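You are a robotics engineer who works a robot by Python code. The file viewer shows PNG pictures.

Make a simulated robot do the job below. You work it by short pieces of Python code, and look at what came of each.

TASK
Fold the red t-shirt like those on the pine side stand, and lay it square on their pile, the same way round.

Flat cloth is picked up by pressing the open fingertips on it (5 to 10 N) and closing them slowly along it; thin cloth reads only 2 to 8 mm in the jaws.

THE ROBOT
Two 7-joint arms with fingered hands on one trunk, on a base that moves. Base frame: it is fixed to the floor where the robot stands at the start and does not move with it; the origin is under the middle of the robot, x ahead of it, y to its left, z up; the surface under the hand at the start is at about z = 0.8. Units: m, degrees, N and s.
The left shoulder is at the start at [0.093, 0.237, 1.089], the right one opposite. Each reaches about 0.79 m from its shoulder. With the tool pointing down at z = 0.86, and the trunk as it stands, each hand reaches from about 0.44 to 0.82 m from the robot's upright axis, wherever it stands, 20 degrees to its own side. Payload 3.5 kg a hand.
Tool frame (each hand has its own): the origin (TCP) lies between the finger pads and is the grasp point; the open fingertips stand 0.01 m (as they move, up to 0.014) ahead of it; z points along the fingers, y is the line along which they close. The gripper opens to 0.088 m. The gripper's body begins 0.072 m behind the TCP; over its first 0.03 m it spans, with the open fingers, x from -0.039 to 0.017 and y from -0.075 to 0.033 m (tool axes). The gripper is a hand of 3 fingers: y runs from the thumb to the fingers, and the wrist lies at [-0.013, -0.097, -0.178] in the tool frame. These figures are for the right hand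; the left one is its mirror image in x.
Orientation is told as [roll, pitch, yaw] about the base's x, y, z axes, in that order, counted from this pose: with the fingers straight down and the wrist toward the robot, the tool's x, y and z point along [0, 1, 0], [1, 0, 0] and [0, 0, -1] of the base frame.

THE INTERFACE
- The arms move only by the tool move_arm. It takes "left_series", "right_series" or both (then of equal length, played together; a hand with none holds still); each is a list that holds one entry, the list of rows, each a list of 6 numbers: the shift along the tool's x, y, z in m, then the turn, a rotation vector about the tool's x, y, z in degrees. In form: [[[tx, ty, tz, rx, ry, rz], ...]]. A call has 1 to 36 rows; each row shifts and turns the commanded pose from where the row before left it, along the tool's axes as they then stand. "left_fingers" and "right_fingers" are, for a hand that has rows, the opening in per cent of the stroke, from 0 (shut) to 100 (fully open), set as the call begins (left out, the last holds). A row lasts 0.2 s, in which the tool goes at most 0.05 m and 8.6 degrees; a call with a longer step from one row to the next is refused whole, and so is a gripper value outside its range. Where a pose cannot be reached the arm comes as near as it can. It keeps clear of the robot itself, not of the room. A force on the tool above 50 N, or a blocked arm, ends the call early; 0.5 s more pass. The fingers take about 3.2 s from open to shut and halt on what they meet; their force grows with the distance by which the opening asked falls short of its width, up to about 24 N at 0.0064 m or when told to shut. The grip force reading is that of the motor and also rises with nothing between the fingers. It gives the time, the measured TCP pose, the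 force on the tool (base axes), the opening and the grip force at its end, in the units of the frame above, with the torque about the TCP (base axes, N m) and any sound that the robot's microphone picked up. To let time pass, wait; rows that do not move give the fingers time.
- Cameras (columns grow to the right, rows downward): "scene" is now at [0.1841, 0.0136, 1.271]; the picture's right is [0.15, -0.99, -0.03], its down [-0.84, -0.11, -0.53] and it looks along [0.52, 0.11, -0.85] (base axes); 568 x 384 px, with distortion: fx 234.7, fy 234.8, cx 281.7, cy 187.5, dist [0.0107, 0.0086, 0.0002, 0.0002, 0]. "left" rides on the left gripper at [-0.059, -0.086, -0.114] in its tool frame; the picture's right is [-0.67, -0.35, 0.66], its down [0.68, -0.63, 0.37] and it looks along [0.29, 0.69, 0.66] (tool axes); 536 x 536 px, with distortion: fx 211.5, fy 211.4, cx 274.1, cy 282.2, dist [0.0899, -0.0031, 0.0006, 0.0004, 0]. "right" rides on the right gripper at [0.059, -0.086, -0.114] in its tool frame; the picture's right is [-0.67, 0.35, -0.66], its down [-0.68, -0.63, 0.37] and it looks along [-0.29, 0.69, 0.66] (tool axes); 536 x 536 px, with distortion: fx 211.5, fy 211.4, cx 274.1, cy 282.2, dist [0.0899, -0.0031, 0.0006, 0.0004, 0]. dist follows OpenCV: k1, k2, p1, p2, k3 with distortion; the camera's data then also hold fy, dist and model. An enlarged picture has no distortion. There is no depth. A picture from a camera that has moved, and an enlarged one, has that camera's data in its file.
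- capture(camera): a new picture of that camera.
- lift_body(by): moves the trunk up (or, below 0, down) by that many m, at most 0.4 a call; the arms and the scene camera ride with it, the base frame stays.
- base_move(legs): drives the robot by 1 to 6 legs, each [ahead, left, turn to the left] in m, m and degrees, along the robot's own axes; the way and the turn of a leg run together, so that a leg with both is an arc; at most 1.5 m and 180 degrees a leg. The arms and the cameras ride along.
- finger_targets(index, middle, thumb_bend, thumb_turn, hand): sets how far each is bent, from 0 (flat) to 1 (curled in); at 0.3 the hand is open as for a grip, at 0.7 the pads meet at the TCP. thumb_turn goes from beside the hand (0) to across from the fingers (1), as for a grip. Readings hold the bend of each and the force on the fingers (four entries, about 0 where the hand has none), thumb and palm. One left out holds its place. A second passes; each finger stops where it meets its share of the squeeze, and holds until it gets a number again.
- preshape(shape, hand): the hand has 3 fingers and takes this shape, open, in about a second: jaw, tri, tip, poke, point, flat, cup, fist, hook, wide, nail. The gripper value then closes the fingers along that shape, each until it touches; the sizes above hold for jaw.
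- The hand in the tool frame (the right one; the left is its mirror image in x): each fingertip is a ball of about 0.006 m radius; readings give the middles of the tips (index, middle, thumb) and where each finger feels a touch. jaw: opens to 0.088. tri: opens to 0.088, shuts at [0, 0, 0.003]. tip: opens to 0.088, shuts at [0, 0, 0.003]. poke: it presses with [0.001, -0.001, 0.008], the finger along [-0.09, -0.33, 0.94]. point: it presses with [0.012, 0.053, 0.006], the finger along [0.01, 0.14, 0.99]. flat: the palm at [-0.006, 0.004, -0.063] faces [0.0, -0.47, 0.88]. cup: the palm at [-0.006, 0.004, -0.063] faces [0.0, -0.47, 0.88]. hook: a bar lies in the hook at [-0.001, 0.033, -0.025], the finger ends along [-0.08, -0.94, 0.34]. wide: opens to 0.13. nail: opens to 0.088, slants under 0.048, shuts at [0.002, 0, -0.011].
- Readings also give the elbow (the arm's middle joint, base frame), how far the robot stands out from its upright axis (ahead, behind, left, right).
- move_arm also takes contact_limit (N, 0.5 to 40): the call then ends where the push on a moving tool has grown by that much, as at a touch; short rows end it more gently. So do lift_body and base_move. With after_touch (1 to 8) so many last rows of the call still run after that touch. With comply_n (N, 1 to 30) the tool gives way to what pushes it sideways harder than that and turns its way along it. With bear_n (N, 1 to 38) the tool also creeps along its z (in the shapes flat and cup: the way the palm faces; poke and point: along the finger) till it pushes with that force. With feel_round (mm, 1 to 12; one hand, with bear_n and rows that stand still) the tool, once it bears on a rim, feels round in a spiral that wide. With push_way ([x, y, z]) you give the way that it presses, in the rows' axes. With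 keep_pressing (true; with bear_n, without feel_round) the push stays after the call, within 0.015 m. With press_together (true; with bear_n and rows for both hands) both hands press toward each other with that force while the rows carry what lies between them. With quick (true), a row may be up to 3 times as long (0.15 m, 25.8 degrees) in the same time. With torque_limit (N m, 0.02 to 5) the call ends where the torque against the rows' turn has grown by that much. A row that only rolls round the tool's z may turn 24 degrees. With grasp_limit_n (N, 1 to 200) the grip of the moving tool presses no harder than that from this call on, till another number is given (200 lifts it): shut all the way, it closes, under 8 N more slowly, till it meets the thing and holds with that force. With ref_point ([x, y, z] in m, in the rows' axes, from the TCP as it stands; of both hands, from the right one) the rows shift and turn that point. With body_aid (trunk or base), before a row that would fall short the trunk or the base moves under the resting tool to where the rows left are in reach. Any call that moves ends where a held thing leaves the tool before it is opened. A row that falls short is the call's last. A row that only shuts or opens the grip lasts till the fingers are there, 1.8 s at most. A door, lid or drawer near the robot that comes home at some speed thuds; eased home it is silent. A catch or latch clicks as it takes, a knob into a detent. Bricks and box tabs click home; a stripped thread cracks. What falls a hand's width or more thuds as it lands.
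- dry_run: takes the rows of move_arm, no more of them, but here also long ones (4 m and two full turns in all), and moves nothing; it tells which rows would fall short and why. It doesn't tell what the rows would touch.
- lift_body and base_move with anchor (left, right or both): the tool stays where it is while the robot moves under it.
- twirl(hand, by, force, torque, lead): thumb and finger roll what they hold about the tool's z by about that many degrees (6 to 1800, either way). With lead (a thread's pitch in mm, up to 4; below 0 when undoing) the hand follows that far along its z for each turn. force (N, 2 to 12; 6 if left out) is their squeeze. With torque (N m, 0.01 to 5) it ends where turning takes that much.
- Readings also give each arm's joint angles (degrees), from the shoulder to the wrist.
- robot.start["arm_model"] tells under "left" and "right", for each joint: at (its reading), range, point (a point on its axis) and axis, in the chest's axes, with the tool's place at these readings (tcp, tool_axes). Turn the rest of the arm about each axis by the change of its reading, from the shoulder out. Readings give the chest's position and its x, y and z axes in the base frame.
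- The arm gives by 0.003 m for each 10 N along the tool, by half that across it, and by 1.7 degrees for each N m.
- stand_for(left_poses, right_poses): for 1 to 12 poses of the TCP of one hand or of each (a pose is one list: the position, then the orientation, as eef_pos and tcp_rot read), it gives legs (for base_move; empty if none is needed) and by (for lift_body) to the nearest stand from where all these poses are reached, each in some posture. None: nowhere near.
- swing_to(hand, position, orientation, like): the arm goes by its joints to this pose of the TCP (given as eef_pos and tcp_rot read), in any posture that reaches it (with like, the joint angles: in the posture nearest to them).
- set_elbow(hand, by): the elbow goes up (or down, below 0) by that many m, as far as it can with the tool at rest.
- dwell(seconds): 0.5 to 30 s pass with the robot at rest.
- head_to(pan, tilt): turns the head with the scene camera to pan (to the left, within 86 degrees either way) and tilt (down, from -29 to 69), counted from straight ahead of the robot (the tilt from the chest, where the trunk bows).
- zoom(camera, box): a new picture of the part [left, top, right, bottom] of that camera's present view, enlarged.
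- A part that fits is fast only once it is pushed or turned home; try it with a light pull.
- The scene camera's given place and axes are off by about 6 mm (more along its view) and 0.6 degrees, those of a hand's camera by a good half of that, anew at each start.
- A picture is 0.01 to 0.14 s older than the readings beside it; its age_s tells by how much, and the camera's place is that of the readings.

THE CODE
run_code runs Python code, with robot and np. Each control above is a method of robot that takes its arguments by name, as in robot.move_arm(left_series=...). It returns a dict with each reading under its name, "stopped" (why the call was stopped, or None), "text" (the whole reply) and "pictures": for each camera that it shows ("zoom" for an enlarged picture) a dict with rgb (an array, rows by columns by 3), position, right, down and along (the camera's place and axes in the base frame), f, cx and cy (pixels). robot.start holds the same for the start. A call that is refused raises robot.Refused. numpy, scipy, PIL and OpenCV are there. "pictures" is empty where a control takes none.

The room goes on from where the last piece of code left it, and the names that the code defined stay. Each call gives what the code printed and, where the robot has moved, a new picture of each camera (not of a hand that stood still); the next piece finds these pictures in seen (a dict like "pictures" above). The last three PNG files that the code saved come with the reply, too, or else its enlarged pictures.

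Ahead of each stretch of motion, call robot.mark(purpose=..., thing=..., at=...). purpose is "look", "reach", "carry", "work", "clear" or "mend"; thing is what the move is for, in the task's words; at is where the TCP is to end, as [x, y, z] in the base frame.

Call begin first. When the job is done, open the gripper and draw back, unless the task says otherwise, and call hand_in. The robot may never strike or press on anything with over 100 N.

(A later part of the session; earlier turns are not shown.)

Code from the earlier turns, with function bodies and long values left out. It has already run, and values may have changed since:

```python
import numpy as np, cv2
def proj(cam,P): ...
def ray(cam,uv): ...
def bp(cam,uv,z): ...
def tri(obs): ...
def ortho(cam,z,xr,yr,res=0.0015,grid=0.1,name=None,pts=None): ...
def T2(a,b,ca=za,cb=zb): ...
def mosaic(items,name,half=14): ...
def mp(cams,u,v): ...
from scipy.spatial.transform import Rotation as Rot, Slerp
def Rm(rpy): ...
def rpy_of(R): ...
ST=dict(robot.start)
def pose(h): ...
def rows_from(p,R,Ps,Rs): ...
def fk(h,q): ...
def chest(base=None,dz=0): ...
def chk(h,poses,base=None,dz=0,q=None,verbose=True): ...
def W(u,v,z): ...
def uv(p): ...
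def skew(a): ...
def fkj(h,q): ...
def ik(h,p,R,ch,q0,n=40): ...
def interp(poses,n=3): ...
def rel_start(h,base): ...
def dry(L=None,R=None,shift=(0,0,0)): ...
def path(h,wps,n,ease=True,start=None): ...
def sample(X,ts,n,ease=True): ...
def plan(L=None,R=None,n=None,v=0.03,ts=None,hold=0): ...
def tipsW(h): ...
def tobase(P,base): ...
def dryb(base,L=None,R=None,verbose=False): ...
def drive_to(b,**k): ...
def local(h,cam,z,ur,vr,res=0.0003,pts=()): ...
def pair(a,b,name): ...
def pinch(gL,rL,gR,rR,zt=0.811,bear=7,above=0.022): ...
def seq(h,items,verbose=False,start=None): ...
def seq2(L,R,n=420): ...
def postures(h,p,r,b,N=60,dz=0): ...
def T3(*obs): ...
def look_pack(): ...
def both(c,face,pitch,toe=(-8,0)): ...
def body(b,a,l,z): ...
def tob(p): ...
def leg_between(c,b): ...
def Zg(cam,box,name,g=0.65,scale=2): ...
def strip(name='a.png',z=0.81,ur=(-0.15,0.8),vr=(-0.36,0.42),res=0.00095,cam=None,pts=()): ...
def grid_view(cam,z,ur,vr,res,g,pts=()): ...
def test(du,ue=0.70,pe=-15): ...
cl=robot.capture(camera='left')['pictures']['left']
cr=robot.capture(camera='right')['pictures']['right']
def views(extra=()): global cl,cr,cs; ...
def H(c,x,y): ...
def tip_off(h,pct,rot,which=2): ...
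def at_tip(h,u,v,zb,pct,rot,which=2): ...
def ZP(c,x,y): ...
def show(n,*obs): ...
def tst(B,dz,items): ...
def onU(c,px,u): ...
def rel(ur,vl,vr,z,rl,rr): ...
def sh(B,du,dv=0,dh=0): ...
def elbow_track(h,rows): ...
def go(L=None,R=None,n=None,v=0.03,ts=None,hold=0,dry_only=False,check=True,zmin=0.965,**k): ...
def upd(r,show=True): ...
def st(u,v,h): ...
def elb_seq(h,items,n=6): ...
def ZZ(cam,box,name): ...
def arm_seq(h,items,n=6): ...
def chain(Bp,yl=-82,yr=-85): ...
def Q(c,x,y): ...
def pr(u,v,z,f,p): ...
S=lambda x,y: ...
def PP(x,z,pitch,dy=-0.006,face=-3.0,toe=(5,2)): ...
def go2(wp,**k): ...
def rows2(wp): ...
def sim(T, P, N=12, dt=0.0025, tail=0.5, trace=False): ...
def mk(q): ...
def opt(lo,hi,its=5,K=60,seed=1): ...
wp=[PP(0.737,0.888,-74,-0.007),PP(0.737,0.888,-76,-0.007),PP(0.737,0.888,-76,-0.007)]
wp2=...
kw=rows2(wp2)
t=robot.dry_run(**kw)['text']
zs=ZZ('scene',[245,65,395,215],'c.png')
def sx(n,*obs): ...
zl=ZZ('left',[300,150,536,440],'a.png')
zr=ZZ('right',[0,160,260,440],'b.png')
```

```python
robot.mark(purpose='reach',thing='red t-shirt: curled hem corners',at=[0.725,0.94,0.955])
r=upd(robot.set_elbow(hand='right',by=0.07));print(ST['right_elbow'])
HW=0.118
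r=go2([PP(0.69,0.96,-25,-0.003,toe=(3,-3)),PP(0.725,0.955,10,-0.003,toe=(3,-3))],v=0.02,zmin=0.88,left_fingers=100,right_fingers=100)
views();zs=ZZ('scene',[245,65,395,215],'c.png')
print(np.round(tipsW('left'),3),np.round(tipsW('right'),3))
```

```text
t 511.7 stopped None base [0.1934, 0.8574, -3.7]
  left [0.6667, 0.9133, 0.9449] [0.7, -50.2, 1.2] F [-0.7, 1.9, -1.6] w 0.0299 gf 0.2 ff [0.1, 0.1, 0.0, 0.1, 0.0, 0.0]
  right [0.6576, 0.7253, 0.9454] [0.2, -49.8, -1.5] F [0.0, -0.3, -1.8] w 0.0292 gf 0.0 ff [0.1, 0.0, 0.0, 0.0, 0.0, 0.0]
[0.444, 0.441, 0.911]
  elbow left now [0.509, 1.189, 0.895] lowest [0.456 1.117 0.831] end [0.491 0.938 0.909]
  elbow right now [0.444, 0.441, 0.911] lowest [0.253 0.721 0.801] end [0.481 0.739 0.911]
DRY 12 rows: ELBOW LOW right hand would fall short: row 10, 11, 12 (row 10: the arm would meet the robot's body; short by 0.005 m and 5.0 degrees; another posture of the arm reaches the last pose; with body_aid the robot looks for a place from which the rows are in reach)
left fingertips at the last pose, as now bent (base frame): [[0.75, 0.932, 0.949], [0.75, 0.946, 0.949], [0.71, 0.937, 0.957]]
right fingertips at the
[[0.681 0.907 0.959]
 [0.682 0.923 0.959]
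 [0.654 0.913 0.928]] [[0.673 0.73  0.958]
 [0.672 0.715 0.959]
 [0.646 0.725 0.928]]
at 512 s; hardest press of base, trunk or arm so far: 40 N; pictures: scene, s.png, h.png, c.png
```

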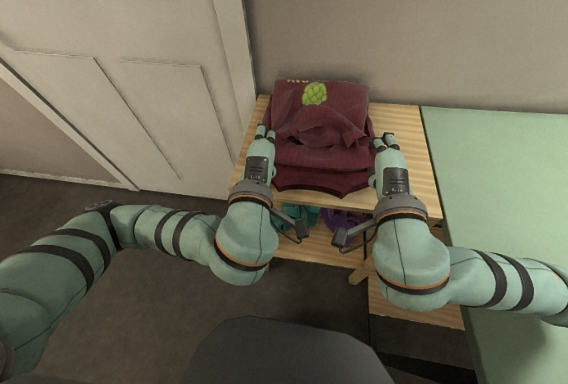

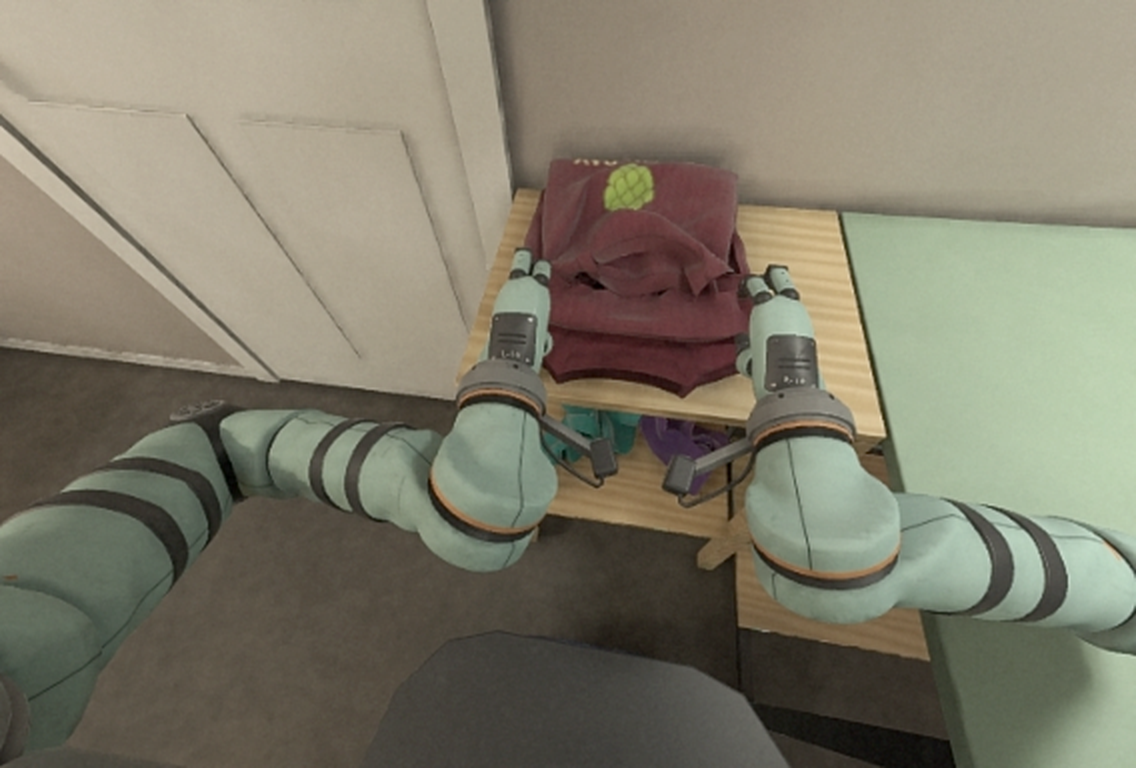

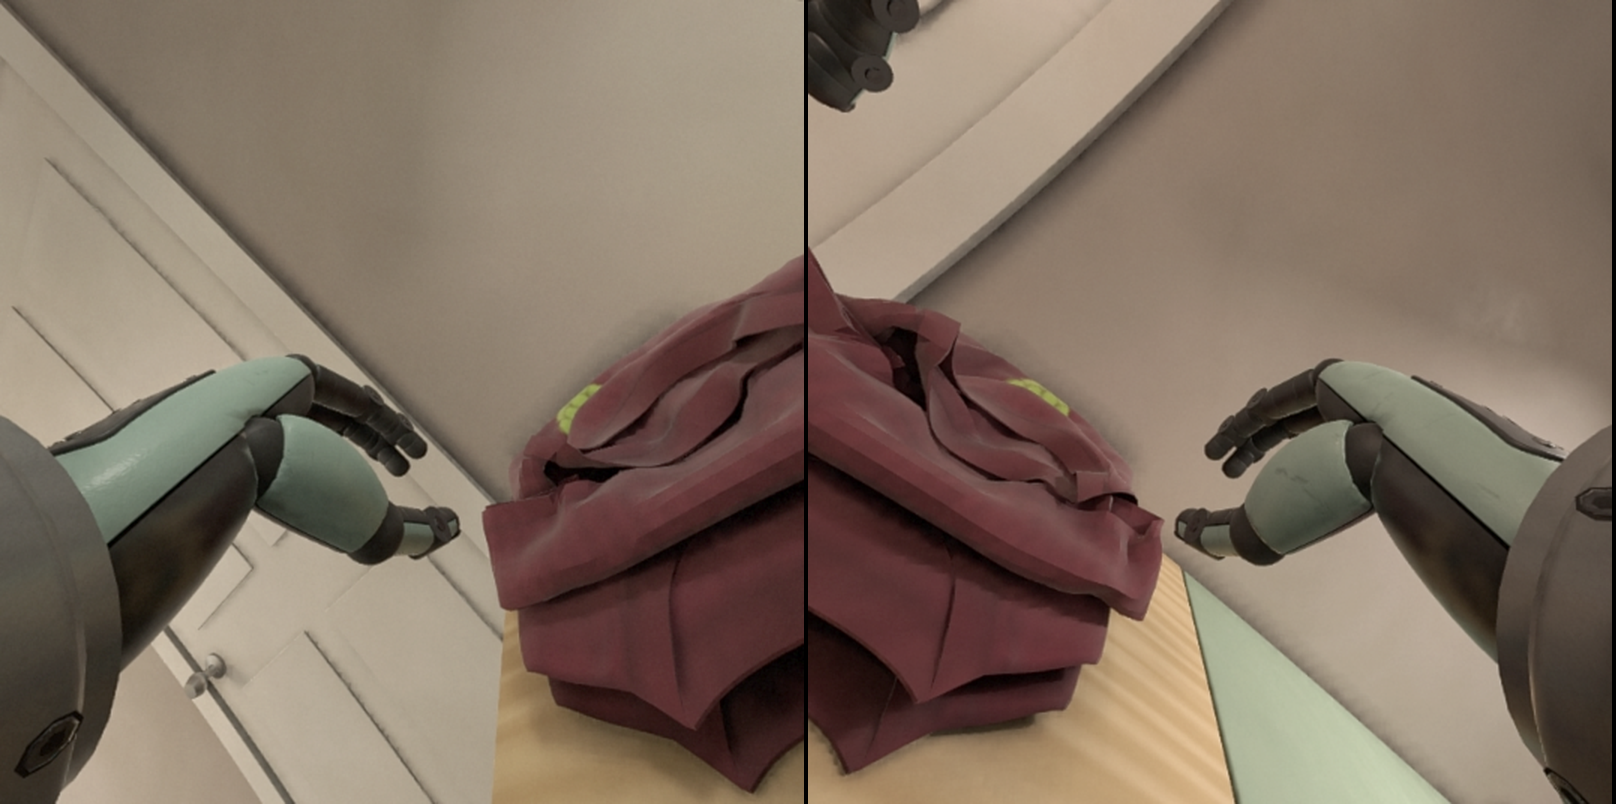

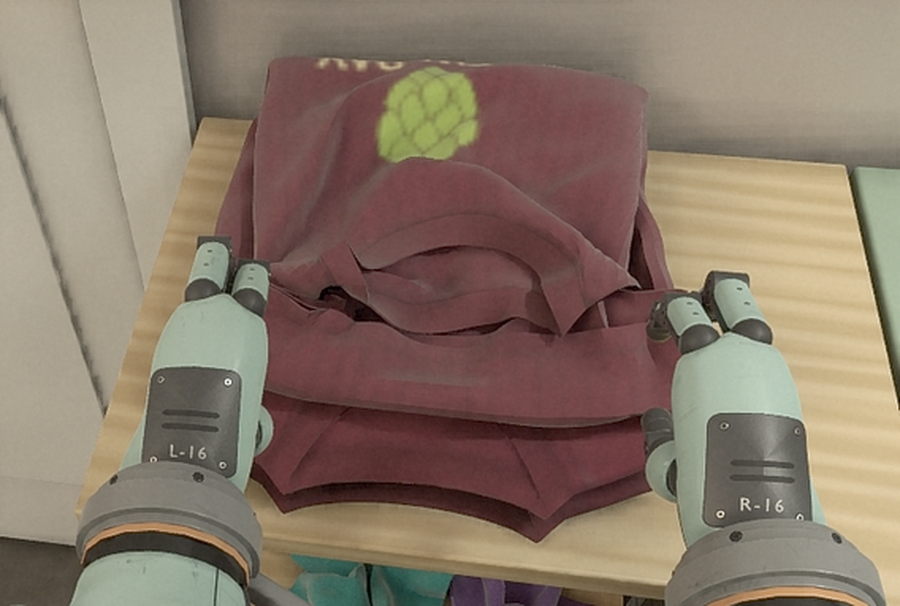

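```python
b=ST['robot x, y, heading'];bb=[b[0]-0.08,b[1]+0.005,b[2]]
cur=lambda h:(pose(h)[0],ST[h+'_tcp_rot'])
print([k for k in ST if 'rot' in k])
def test(name,seq):
    Ls=[(B,)+w[0] for B,w in seq];Rs=[(B,)+w[1] for B,w in seq]
    print(name,seq2(Ls,Rs,250));arm_seq('right',Rs,8);print('  L',[e[:2] for e in elb_seq('left',Ls,8)],'R',[e[:2] for e in elb_seq('right',Rs,8)])
HW=0.0945;w0=PP(0.662,0.945,-50,-0.007)
HW=0.118;tt=(3,-3)
test('A',[(b,PP(0.70,0.98,-52,-0.003,toe=tt)),(b,PP(0.75,1.02,-45,-0.003,toe=tt)),(b,PP(0.76,1.01,-20,-0.003,toe=tt)),(b,PP(0.725,0.955,10,-0.003,toe=tt)),(b,PP(0.725,0.868,10,-0.003,toe=tt)),(b,PP(0.59,0.868,10,-0.003,toe=tt))])
test('B',[(bb,w0),(bb,PP(0.70,0.975,-35,-0.003,toe=tt)),(bb,PP(0.72,0.975,-10,-0.003,toe=tt)),(bb,PP(0.725,0.955,10,-0.003,toe=tt)),(bb,PP(0.725,0.868,10,-0.003,toe=tt)),(bb,PP(0.59,0.868,10,-0.003,toe=tt))])
```

```text
['left_tcp_rot', 'right_tcp_rot']
A every row is in reach
   right [0, -52, -6.0] elbow [0.298 0.72  0.803] wrist [0.494 0.711 1.013] cam [0.558 0.776 0.982] err 0.1 0.0 [16, -19, -15, 138, -12, -62, 16]
   right [0, -45, -6.0] elbow [0.394 0.725 0.836] wrist [0.549 0.707 1.077] cam [0.609 0.773 1.04 ] err 0.0 0.0 [38, -19, -3, 130, -3, -83, 21]
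   right [0, -20, -6.0] elbow [0.465 0.736 0.893] wrist [0.601 0.702 1.144] cam [0.641 0.77  1.088] err 0.0 0.0 [58, -19, 10, 119, 14, -123, 36]
   right [0, 10, -6.0] elbow [0.481 0.739 0.911] wrist [0.653 0.697 1.137] cam [0.66  0.767 1.082] err 11.4 2.9 [64, -19, 18, 108, 38, -160, 62]
   right [0, 10, -6.0] elbow [0.448 0.698 0.859] wrist [0.653 0.695 1.06 ] cam [0.66  0.767 0.995] err 0.0 0.0 [49, -13, 8, 107, 40, -148, 62]
   right [0, 10, -6.0] elbow [0.336 0.72  0.812] wrist [0.507 0.706 1.043] cam [0.525 0.775 0.995] err 12.0 4.5 [24, -19, -11, 137, 40, -160, 68]
  L [(0.903, 0), (0.95, 0), (0.984, 0), (0.998, 0), (0.943, 0), (0.942, 0)] R [(0.801, 0), (0.805, 0), (0.842, 0), (0.897, 11), (0.859, 0), (0.812, 12)]
B every row is in reach
   right [0, -50, -1.0] elbow [0.287 0.573 0.804] wrist [0.458 0.715 0.985] cam [0.515 0.786 0.952] err 0.2 0.0 [28, 12, -24, 128, -8, -72, 54]
   right [0, -35, -6.0] elbow [0.358 0.628 0.837] wrist [0.512 0.709 1.065] cam [0.565 0.776 1.019] err 0.0 0.0 [43, 2, -10, 121, 12, -98, 49]
   right [0, -10, -6.0] elbow [0.416 0.697 0.903] wrist [0.587 0.702 1.133] cam [0.616 0.771 1.072] err 0.0 0.0 [62, -9, 10, 104, 26, -128, 48]
   right [0, 10, -6.0] elbow [0.442 0.721 0.954] wrist [0.653 0.695 1.147] cam [0.66  0.767 1.082] err 0.0 0.0 [74, -12, 25, 86, 29, -143, 53]
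   right [0, 10, -6.0] elbow [0.414 0.695 0.9  ] wrist [0.653 0.695 1.06 ] cam [0.66  0.767 0.995] err 0.2 0.0 [61, -9, 16, 86, 28, -128, 49]
   right [0, 10, -6.0] elbow [0.33  0.729 0.844] wrist [0.518 0.704 1.06 ] cam [0.525 0.775 0.995] err 0.1 0.1 [42, -19, 5, 120, 42, -159, 66]
  L [(0.903, 0), (0.948, 0), (0.995, 0), (1.027, 0), (0.992, 0), (0.985, 0)] R [(0.789, 0), (0.806, 0), (0.843, 0), (0.909, 0), (0.9, 0), (0.844, 0)]
at 512 s; hardest press of base, trunk or arm so far: 40 N; pictures: scene
```

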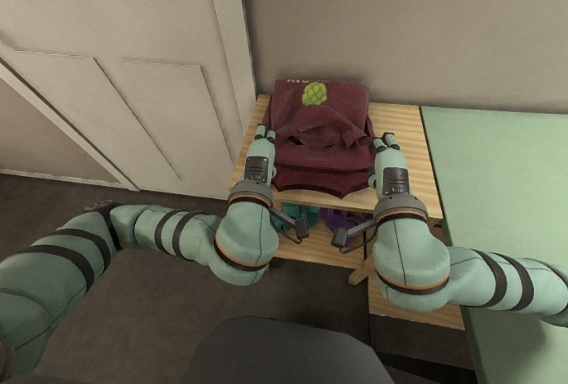

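```python
q0=ST['right_joint angles']
def trk(h,seq,q=None,n=8):
    q=np.array(ST[h+'_joint angles'],float);q[3]=min(q[3],139);ch=chest();i=0 if h=='left' else 1;first=True
    for B,w in seq:
        (p1,r1),=tobase([w[i]],B);R1=Rm(r1)
        if first: p0,R0=p1,R1;first=False
        sl=Slerp([0,1],Rot.from_matrix([R0,R1]))
        for t in np.linspace(0,1,n+1)[1:]: q,ep,er,pts=ik(h,p0+(p1-p0)*t,sl(t).as_matrix(),ch,q)
        p0,R0=p1,R1;print('  ',h,np.round(pts[3],3),round(float(ep),1),np.round(q).astype(int).tolist())
trk('right',[(b,PP(0.70,0.98,-52,-0.003,toe=tt)),(b,PP(0.75,1.02,-45,-0.003,toe=tt)),(b,PP(0.76,1.01,-20,-0.003,toe=tt)),(b,PP(0.725,0.955,10,-0.003,toe=tt)),(b,PP(0.725,0.868,10,-0.003,toe=tt)),(b,PP(0.59,0.868,10,-0.003,toe=tt))])
print()
trk('right',[(bb,w0),(bb,PP(0.70,0.975,-35,-0.003,toe=tt)),(bb,PP(0.72,0.975,-10,-0.003,toe=tt)),(bb,PP(0.725,0.955,10,-0.003,toe=tt)),(bb,PP(0.725,0.868,10,-0.003,toe=tt)),(bb,PP(0.59,0.868,10,-0.003,toe=tt))])
```

```text
   right [0.459 0.438 0.93 ] 0.0 [52, 45, -52, 140, 13, -115, 109]
   right [0.492 0.45  0.963] 0.2 [61, 44, -41, 132, 31, -114, 103]
   right [0.52  0.484 0.976] 0.0 [67, 38, -29, 120, 68, -131, 102]
   right [0.529 0.483 0.999] 0.0 [71, 39, -32, 108, 106, -145, 117]
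   right [0.495 0.498 0.923] 0.0 [57, 32, -29, 108, 85, -136, 104]
   right [0.477 0.441 0.952] 0.0 [57, 46, -43, 138, 105, -147, 141]

   right [0.471 0.433 0.952] 0.0 [57, 48, -58, 129, 9, -100, 111]
   right [0.498 0.445 0.982] 0.0 [64, 47, -46, 122, 39, -107, 104]
   right [0.53  0.472 1.018] 0.0 [74, 43, -39, 105, 73, -115, 97]
   right [0.548 0.5   1.038] 0.0 [80, 39, -40, 86, 93, -121, 93]
   right [0.532 0.499 0.987] 0.2 [71, 36, -42, 86, 79, -111, 87]
   right [0.496 0.441 0.983] 0.0 [64, 48, -46, 121, 92, -126, 118]
at 512 s; hardest press of base, trunk or arm so far: 40 N; pictures: none, as the robot has not moved
```

```python
robot.mark(purpose='reach',thing='red t-shirt: curled hem corners',at=[0.725,0.94,0.955])
r=upd(robot.base_move(legs=[[-0.07,0,0]],anchor='both'));print(ST['right_elbow'],ST['left_elbow'])
if ST['right_elbow'][2]<0.97: r=upd(robot.set_elbow(hand='right',by=0.06));print(ST['right_elbow'])
r=go2([PP(0.695,0.968,-30,-0.003,toe=tt),PP(0.725,0.955,10,-0.003,toe=tt)],v=0.02,zmin=0.91,left_fingers=100,right_fingers=100)
views();zs=ZZ('scene',[245,45,395,195],'c.png')
print(np.round(tipsW('left'),3),np.round(tipsW('right'),3))
```

```text
t 513.8 stopped None base [0.1249, 0.8625, -3.5]
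  left [0.6682, 0.9132, 0.9444] [0.7, -50.2, 1.2] F [-1.4, 0.4, -1.1] w 0.0299 gf 0.0 ff [0.0, 0.0, 0.1, 0.1, 0.0, 0.0]
  right [0.6589, 0.7253, 0.9446] [0.2, -49.8, -1.5] F [-0.3, 0.1, -1.8] w 0.0292 gf 0.0 ff [0.0, 0.0, 0.0, 0.0, 0.0, 0.0]
[0.398, 0.44, 0.944] [0.468, 1.203, 0.936]
t 514.7 stopped None base [0.1251, 0.8625, -3.5]
  left [0.6669, 0.9132, 0.9451] [0.7, -50.3, 1.2] F [-0.1, 1.9, -0.5] w 0.0299 gf 0.1 ff [0.1, 0.0, 0.0, 0.1, 0.1, 0.0]
  right [0.6578, 0.7251, 0.9453] [0.2, -49.9, -1.6] F [0.6, -0.2, -1.1] w 0.0292 gf 0.0 ff [0.0, 0.0, 0.0, 0.0, 0.0, 0.0]
[0.422, 0.432, 0.997]
  elbow left now [0.468, 1.202, 0.935] lowest [0.47  1.208 0.943] end [0.52  1.167 1.028]
  elbow right now [0.422, 0.432, 0.997] lowest [0.425 0.432 1.004] end [0.474 0.48  1.083]
t 517.6 stopped None base [0.125, 0.8625, -3.5]
  left [0.7316, 0.9368, 0.9555] [-0.3, 10.0, -0.2] F [0.0, 0.7, 0.1] w 0.083 gf 0.1 ff [0.0, 0.0, 0.0, 0.0, 0.0, 0.1]
  right [0.7193, 0.7025, 0.9554] [0.2, 10.1, -5.8] F [-1.4, -1.1, 0.3] w 0.0858 gf 0.0 ff [0.0, 0.1, 0.1, 0.1, 0.0, 0.0]
  elbows [0.519, 1.169, 1.03] [0.473, 0.479, 1.086]
[[0.779 0.932 0.944]
 [0.78  0.945 0.943]
 [0.683 0.937 0.963]] [[0.767 0.702 0.946]
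 [0.767 0.688 0.942]
 [0.669 0.707 0.964]]
at 518 s; hardest press of base, trunk or arm so far: 40 N; pictures: scene, right, left, s.png, h.png, c.png
```

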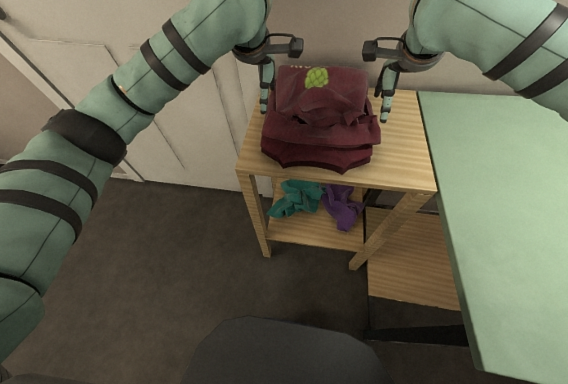

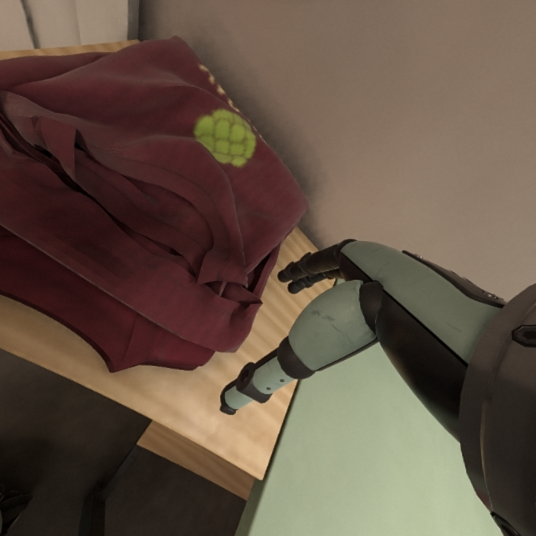

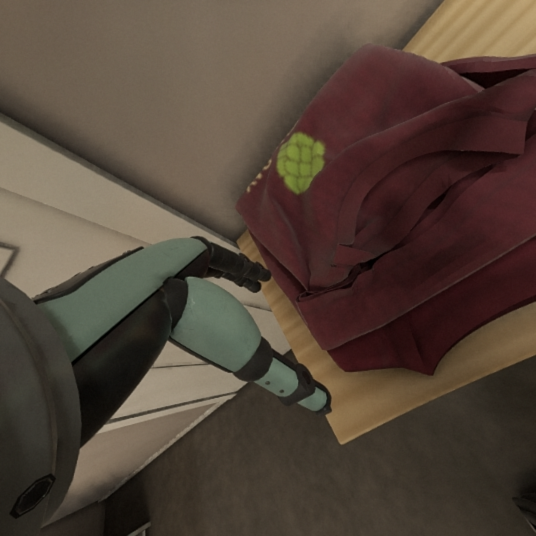

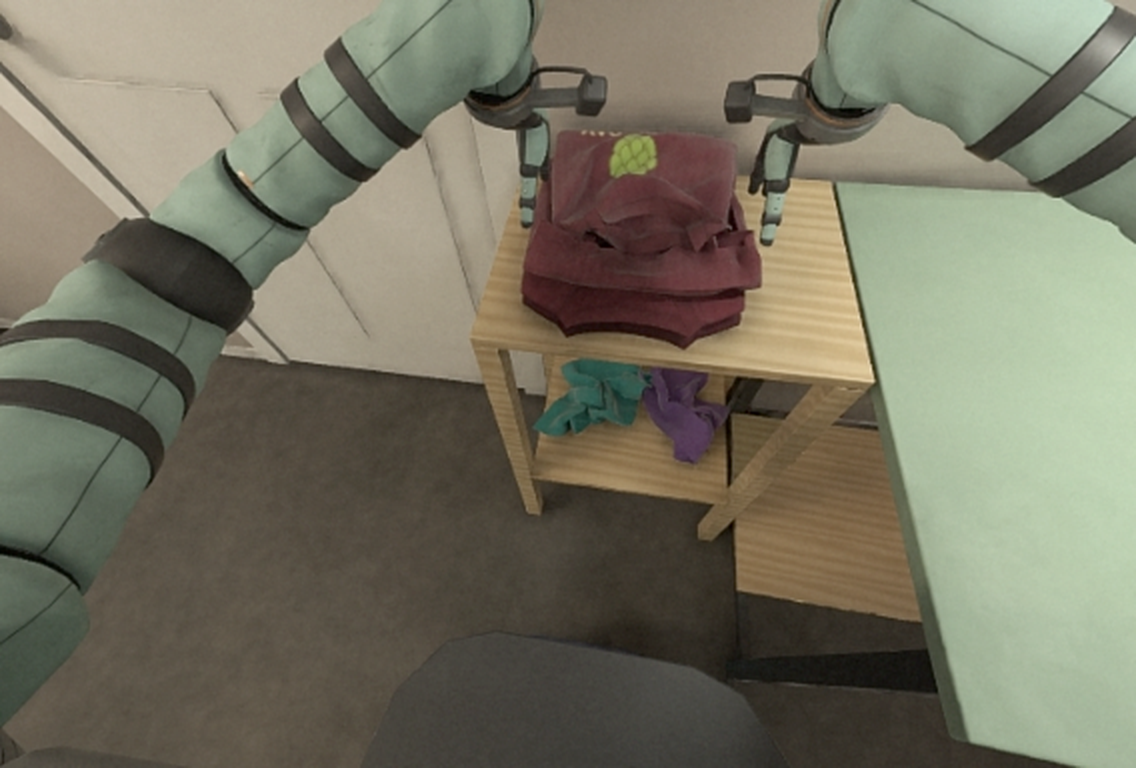

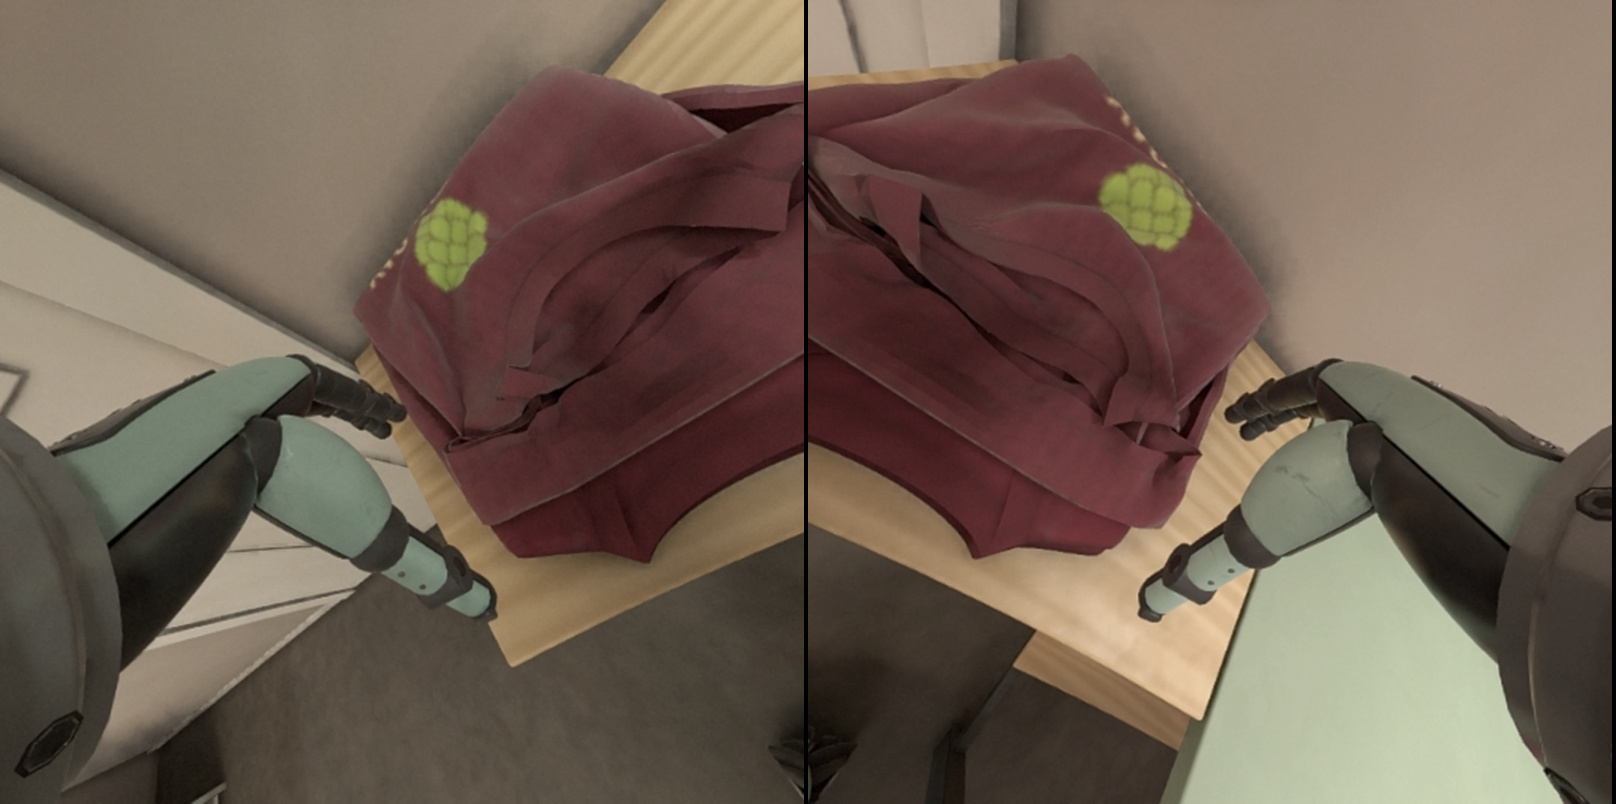

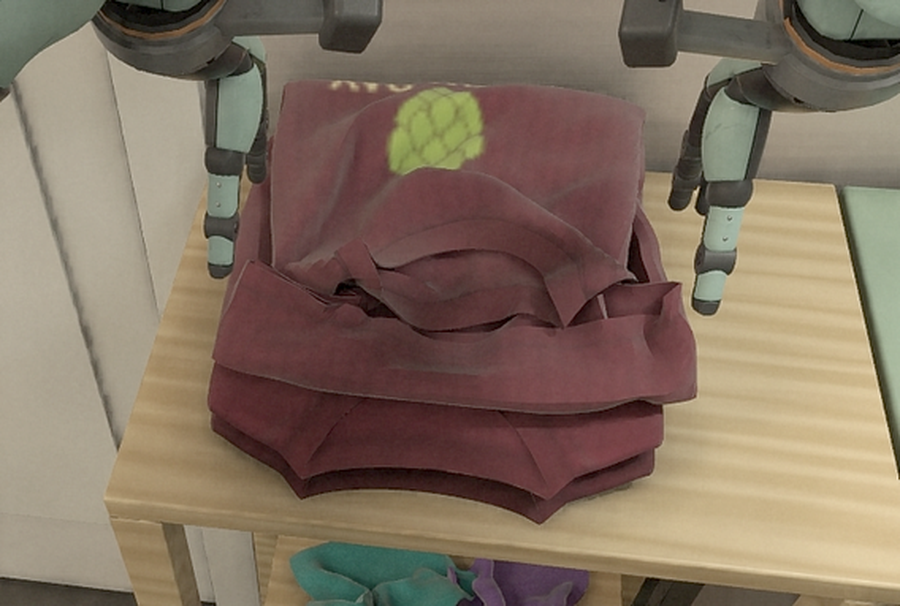

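```python
sx('L hem corner',Q(zs,245,261),H(cl,446,447),Q(zl,235,600))
sx('R hem corner',Q(zs,681,283),H(cr,1201,453),Q(zr,720,607))
sx('L crest',Q(zs,213,360),H(cl,490,524),Q(zl,278,797))
sx('R crest',Q(zs,696,397),H(cr,1160,527),Q(zr,678,815))
sx('R neck',Q(zs,563,327),H(cr,1106,425),H(cl,784,232),Q(zr,530,568))
sx('L neck',Q(zs,359,239),H(cr,922,193),H(cl,512,368),Q(zr,300,186))
sx('R shoulder',Q(zs,635,279),H(cr,1178,424),Q(zr,662,565))
sx('L shoulder',Q(zs,280,270),H(cl,467,436))
sx('far L',Q(zs,287,82),H(cl,357,310),H(cr,1072,55));sx('far R',Q(zs,644,112),H(cl,550,66),H(cr,1268,310))
sx('pile R neck',Q(zs,549,498),H(cr,978,558));sx('pile L neck',Q(zs,303,478),H(cl,648,562))
sx('pile R sh',Q(zs,662,446),H(cr,1108,552));sx('pile L sh',Q(zs,209,408),H(cl,518,556))
sx('emblem centre',H(cl,452,243),H(cr,1146,207),Q(zs,436,132))
sx('R flap corner',Q(zs,605,290),H(cr,1140,421),Q(zr,605,556))
za=ZZ('left',[260,200,420,360],'a.png');zb=ZZ('right',[150,210,300,360],'b.png')
```

```text
L hem corner [0.771 0.942 0.889] [[6.4, -4.0], [-2.2, 4.1], [1.4, 5.2]]
R hem corner [0.759 0.69  0.894] [[6.8, -4.6], [-3.7, 0.6], [-5.1, -0.4]]
L crest [0.725 0.96  0.848] [[5.3, -0.7], [-2.8, 1.5], [-1.0, 5.3]]
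R crest [0.713 0.673 0.851] [[7.4, -3.8], [-3.6, 0.3], [-7.1, -0.0]]
R neck [0.743 0.75  0.872] [[9.0, -4.2], [-3.6, 1.1], [-9.4, 7.9], [-2.2, -1.5]]
L neck [0.77  0.874 0.909] [[6.4, -4.4], [-2.1, 2.6], [-3.9, 4.3], [-4.2, 0.4]]
R shoulder [0.768 0.714 0.89 ] [[6.3, -5.7], [-3.6, 1.0], [-6.0, 0.7]]
L shoulder [0.777 0.926 0.872] [[2.2, 0.6], [-1.7, 1.0]]
far L [0.994 0.94  0.866] [[3.8, -2.4], [-1.5, 2.9], [0.2, 2.5]]
far R [0.971 0.685 0.868] [[2.9, -6.7], [1.7, 5.8], [-0.9, 0.1]]
pile R neck [0.653 0.757 0.818] [[4.3, 0.8], [-3.4, -2.8]]
pile L neck [0.659 0.901 0.818] [[4.3, 0.3], [-3.9, 2.5]]
pile R sh [0.686 0.692 0.832] [[4.5, -0.3], [-3.0, -2.0]]
pile L sh [0.7   0.963 0.829] [[3.5, 1.2], [-2.9, 1.5]]
emblem centre [0.922 0.83  0.877] [[-1.0, 4.2], [-1.2, 0.7], [4.7, -4.1]]
R flap corner [0.757 0.733 0.885] [[2.8, -1.0], [-0.5, 0.4], [-4.0, -1.6]]
at 518 s; hardest press of base, trunk or arm so far: 40 N; pictures: a.png, b.png
```

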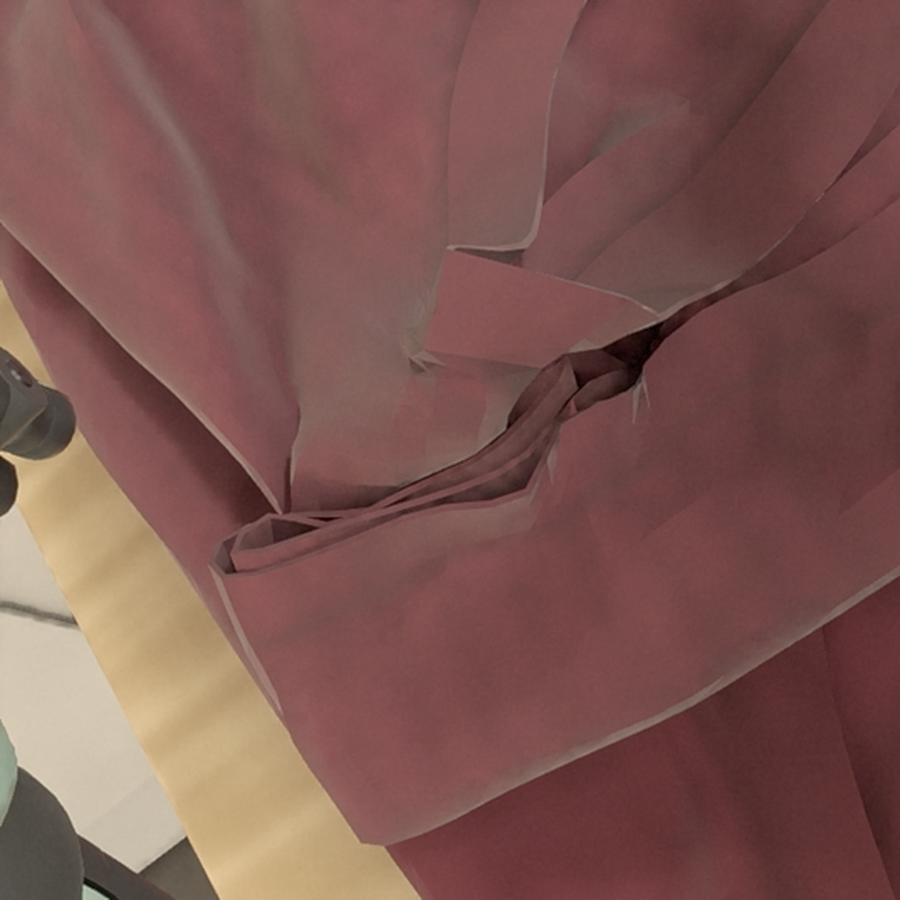

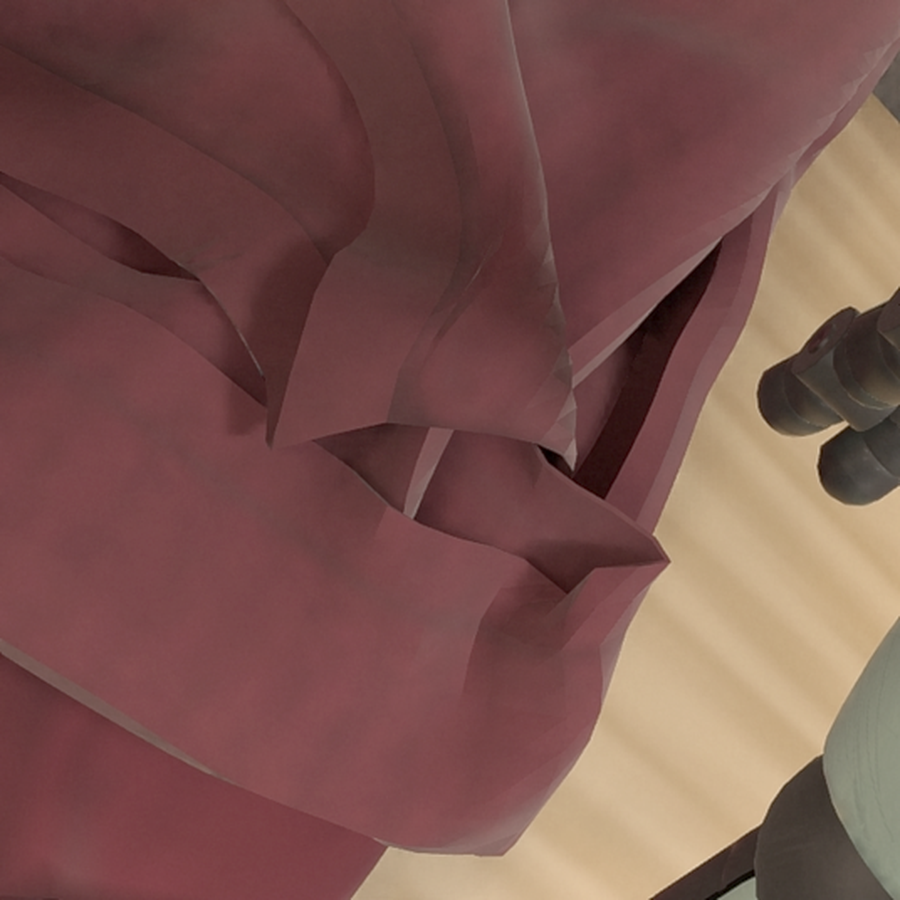

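```python
offs={}
for h in ('left','right'):
    T_=tipsW(h);p,_=pose(h);o=T_[:2].mean(0)-p;o[2]=T_[:2,2].min()-0.006-p[2];offs[h]=o
print(offs)
prof=[(0.0,0.905),(-0.003,0.874),(-0.04,0.870),(-0.07,0.860),(-0.10,0.852),(-0.145,0.849),(-0.158,0.878)]
Lp=[(np.array([0.792+dx,0.925-0.09*dx,z])-offs['left'],[0,10,0]) for dx,z in prof]
Rp=[(np.array([0.780+dx,0.700-0.09*dx,z])-offs['right'],[0,10,-6]) for dx,z in prof]
robot.mark(purpose='work',thing='red t-shirt: smooth out the curled hem',at=Lp[-1][0].tolist())
r=go(L=Lp,R=Rp,v=0.011,zmin=0.93)
views();zs=ZZ('scene',[245,45,395,195],'c.png')
```

```text
{'left': array([ 0.04806909,  0.00156308, -0.01864753]), 'right': array([ 0.04769569, -0.0071464 , -0.0192828 ])}
  elbow left now [0.519, 1.169, 1.03] lowest [0.488 1.202 0.971] end [0.492 1.223 1.004]
  elbow right now [0.473, 0.479, 1.086] lowest [0.45  0.448 1.041] end [0.445 0.436 1.068]
t 523.1 stopped None base [0.125, 0.8625, -3.5]
  left [0.5862, 0.9382, 0.8957] [0.4, 10.0, 0.3] F [0.1, 0.9, -1.5] w 0.083 gf 0.0 ff [0.0, 0.0, 0.1, 0.0, 0.0, 0.0]
  right [0.5737, 0.7199, 0.8964] [-0.4, 10.0, -6.0] F [0.7, -0.3, 0.6] w 0.0858 gf 0.0 ff [0.0, 0.1, 0.1, 0.1, 0.0, 0.0]
  elbows [0.493, 1.225, 1.011] [0.444, 0.435, 1.075]
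at 523 s; hardest press of base, trunk or arm so far: 40 N; pictures: scene, right, left, s.png, h.png, c.png
```

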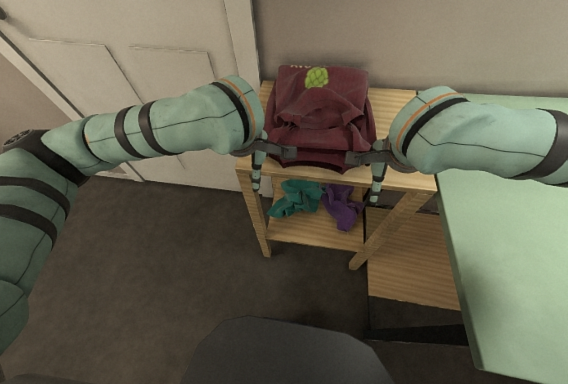

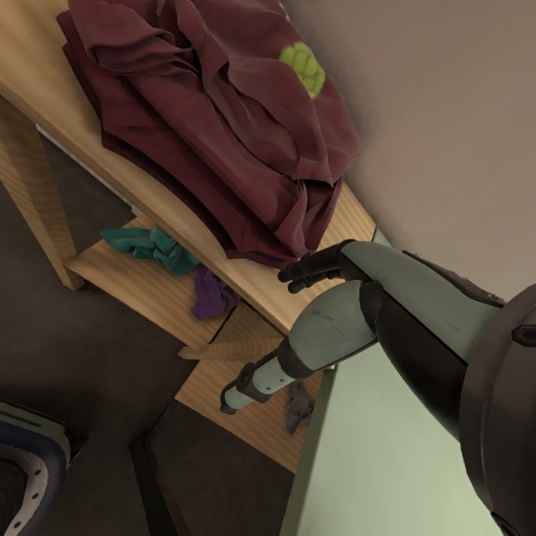

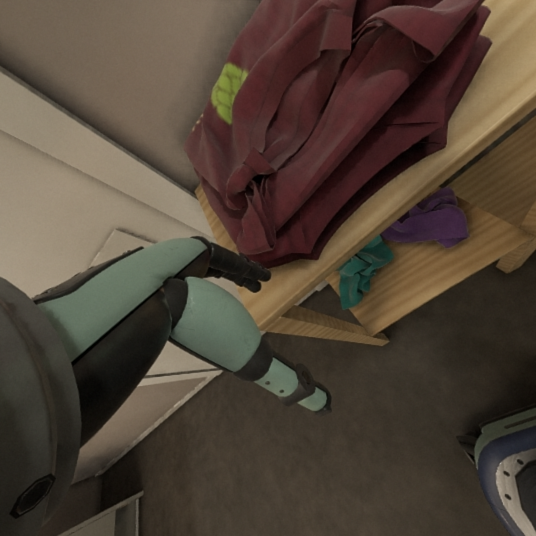

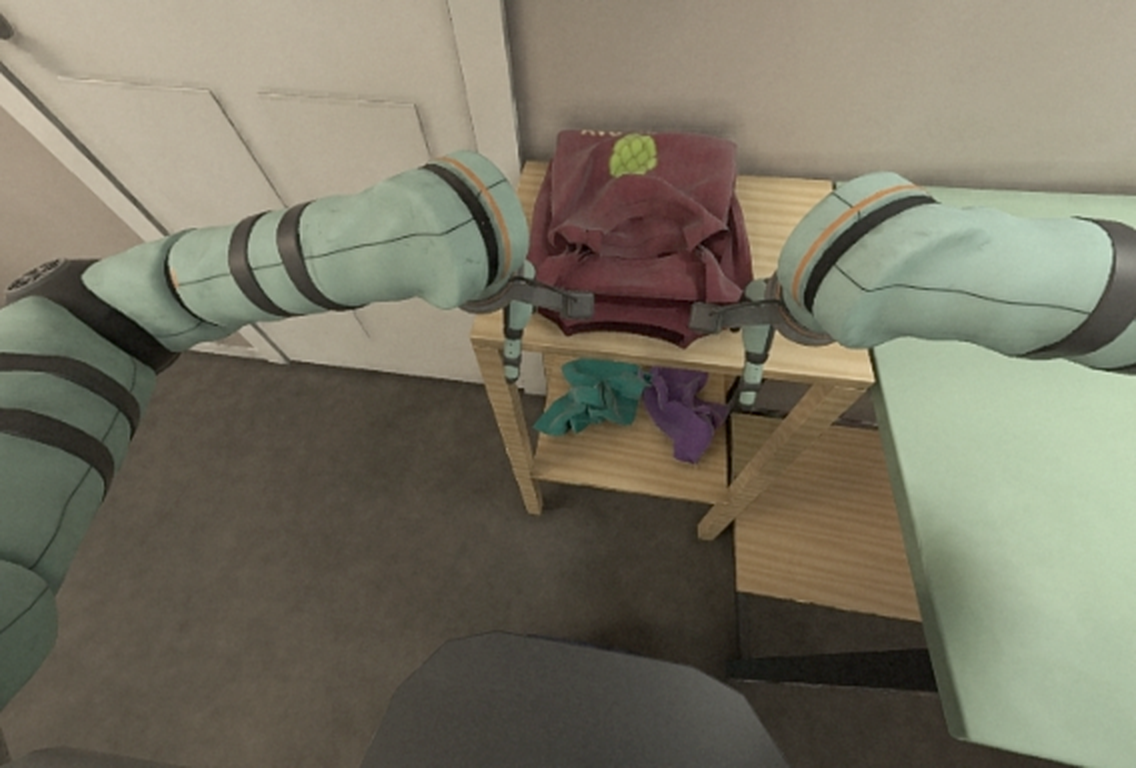

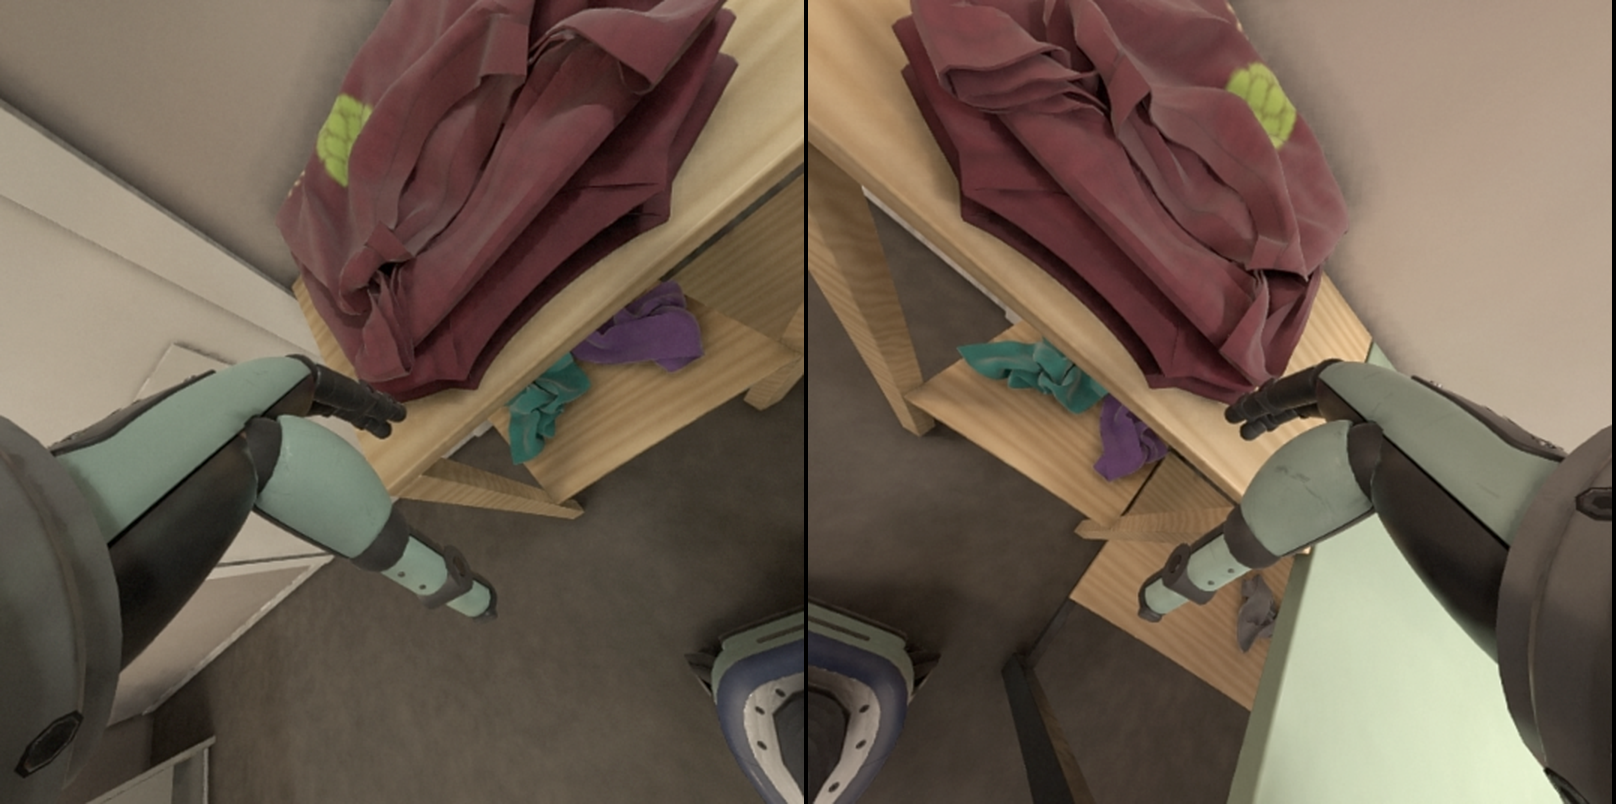

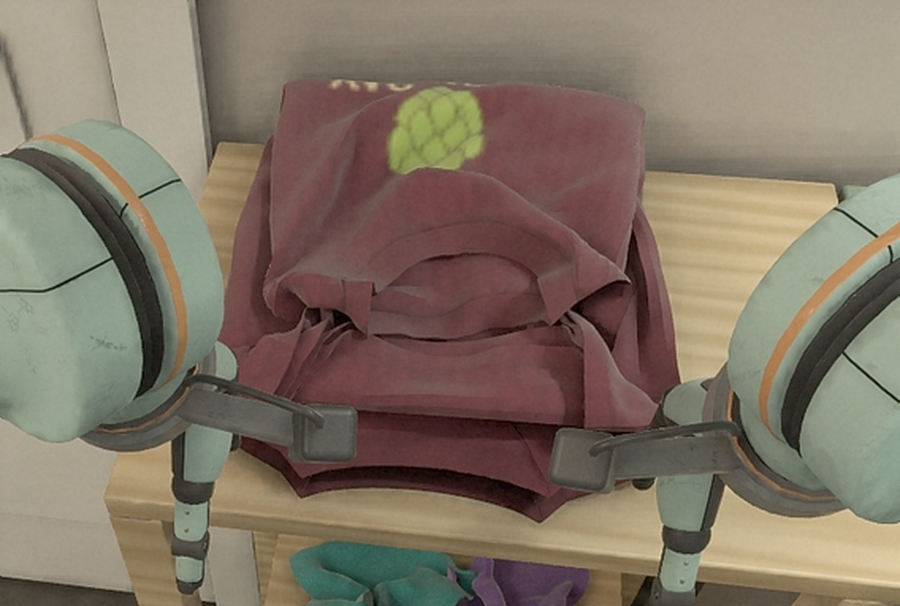

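```python
zl=ZZ('left',[200,0,500,290],'a.png');zr=ZZ('right',[50,0,360,290],'b.png');zs=ZZ('scene',[260,100,385,175],'c.png')
```

```text
at 523 s; hardest press of base, trunk or arm so far: 40 N; pictures: a.png, b.png, c.png
```

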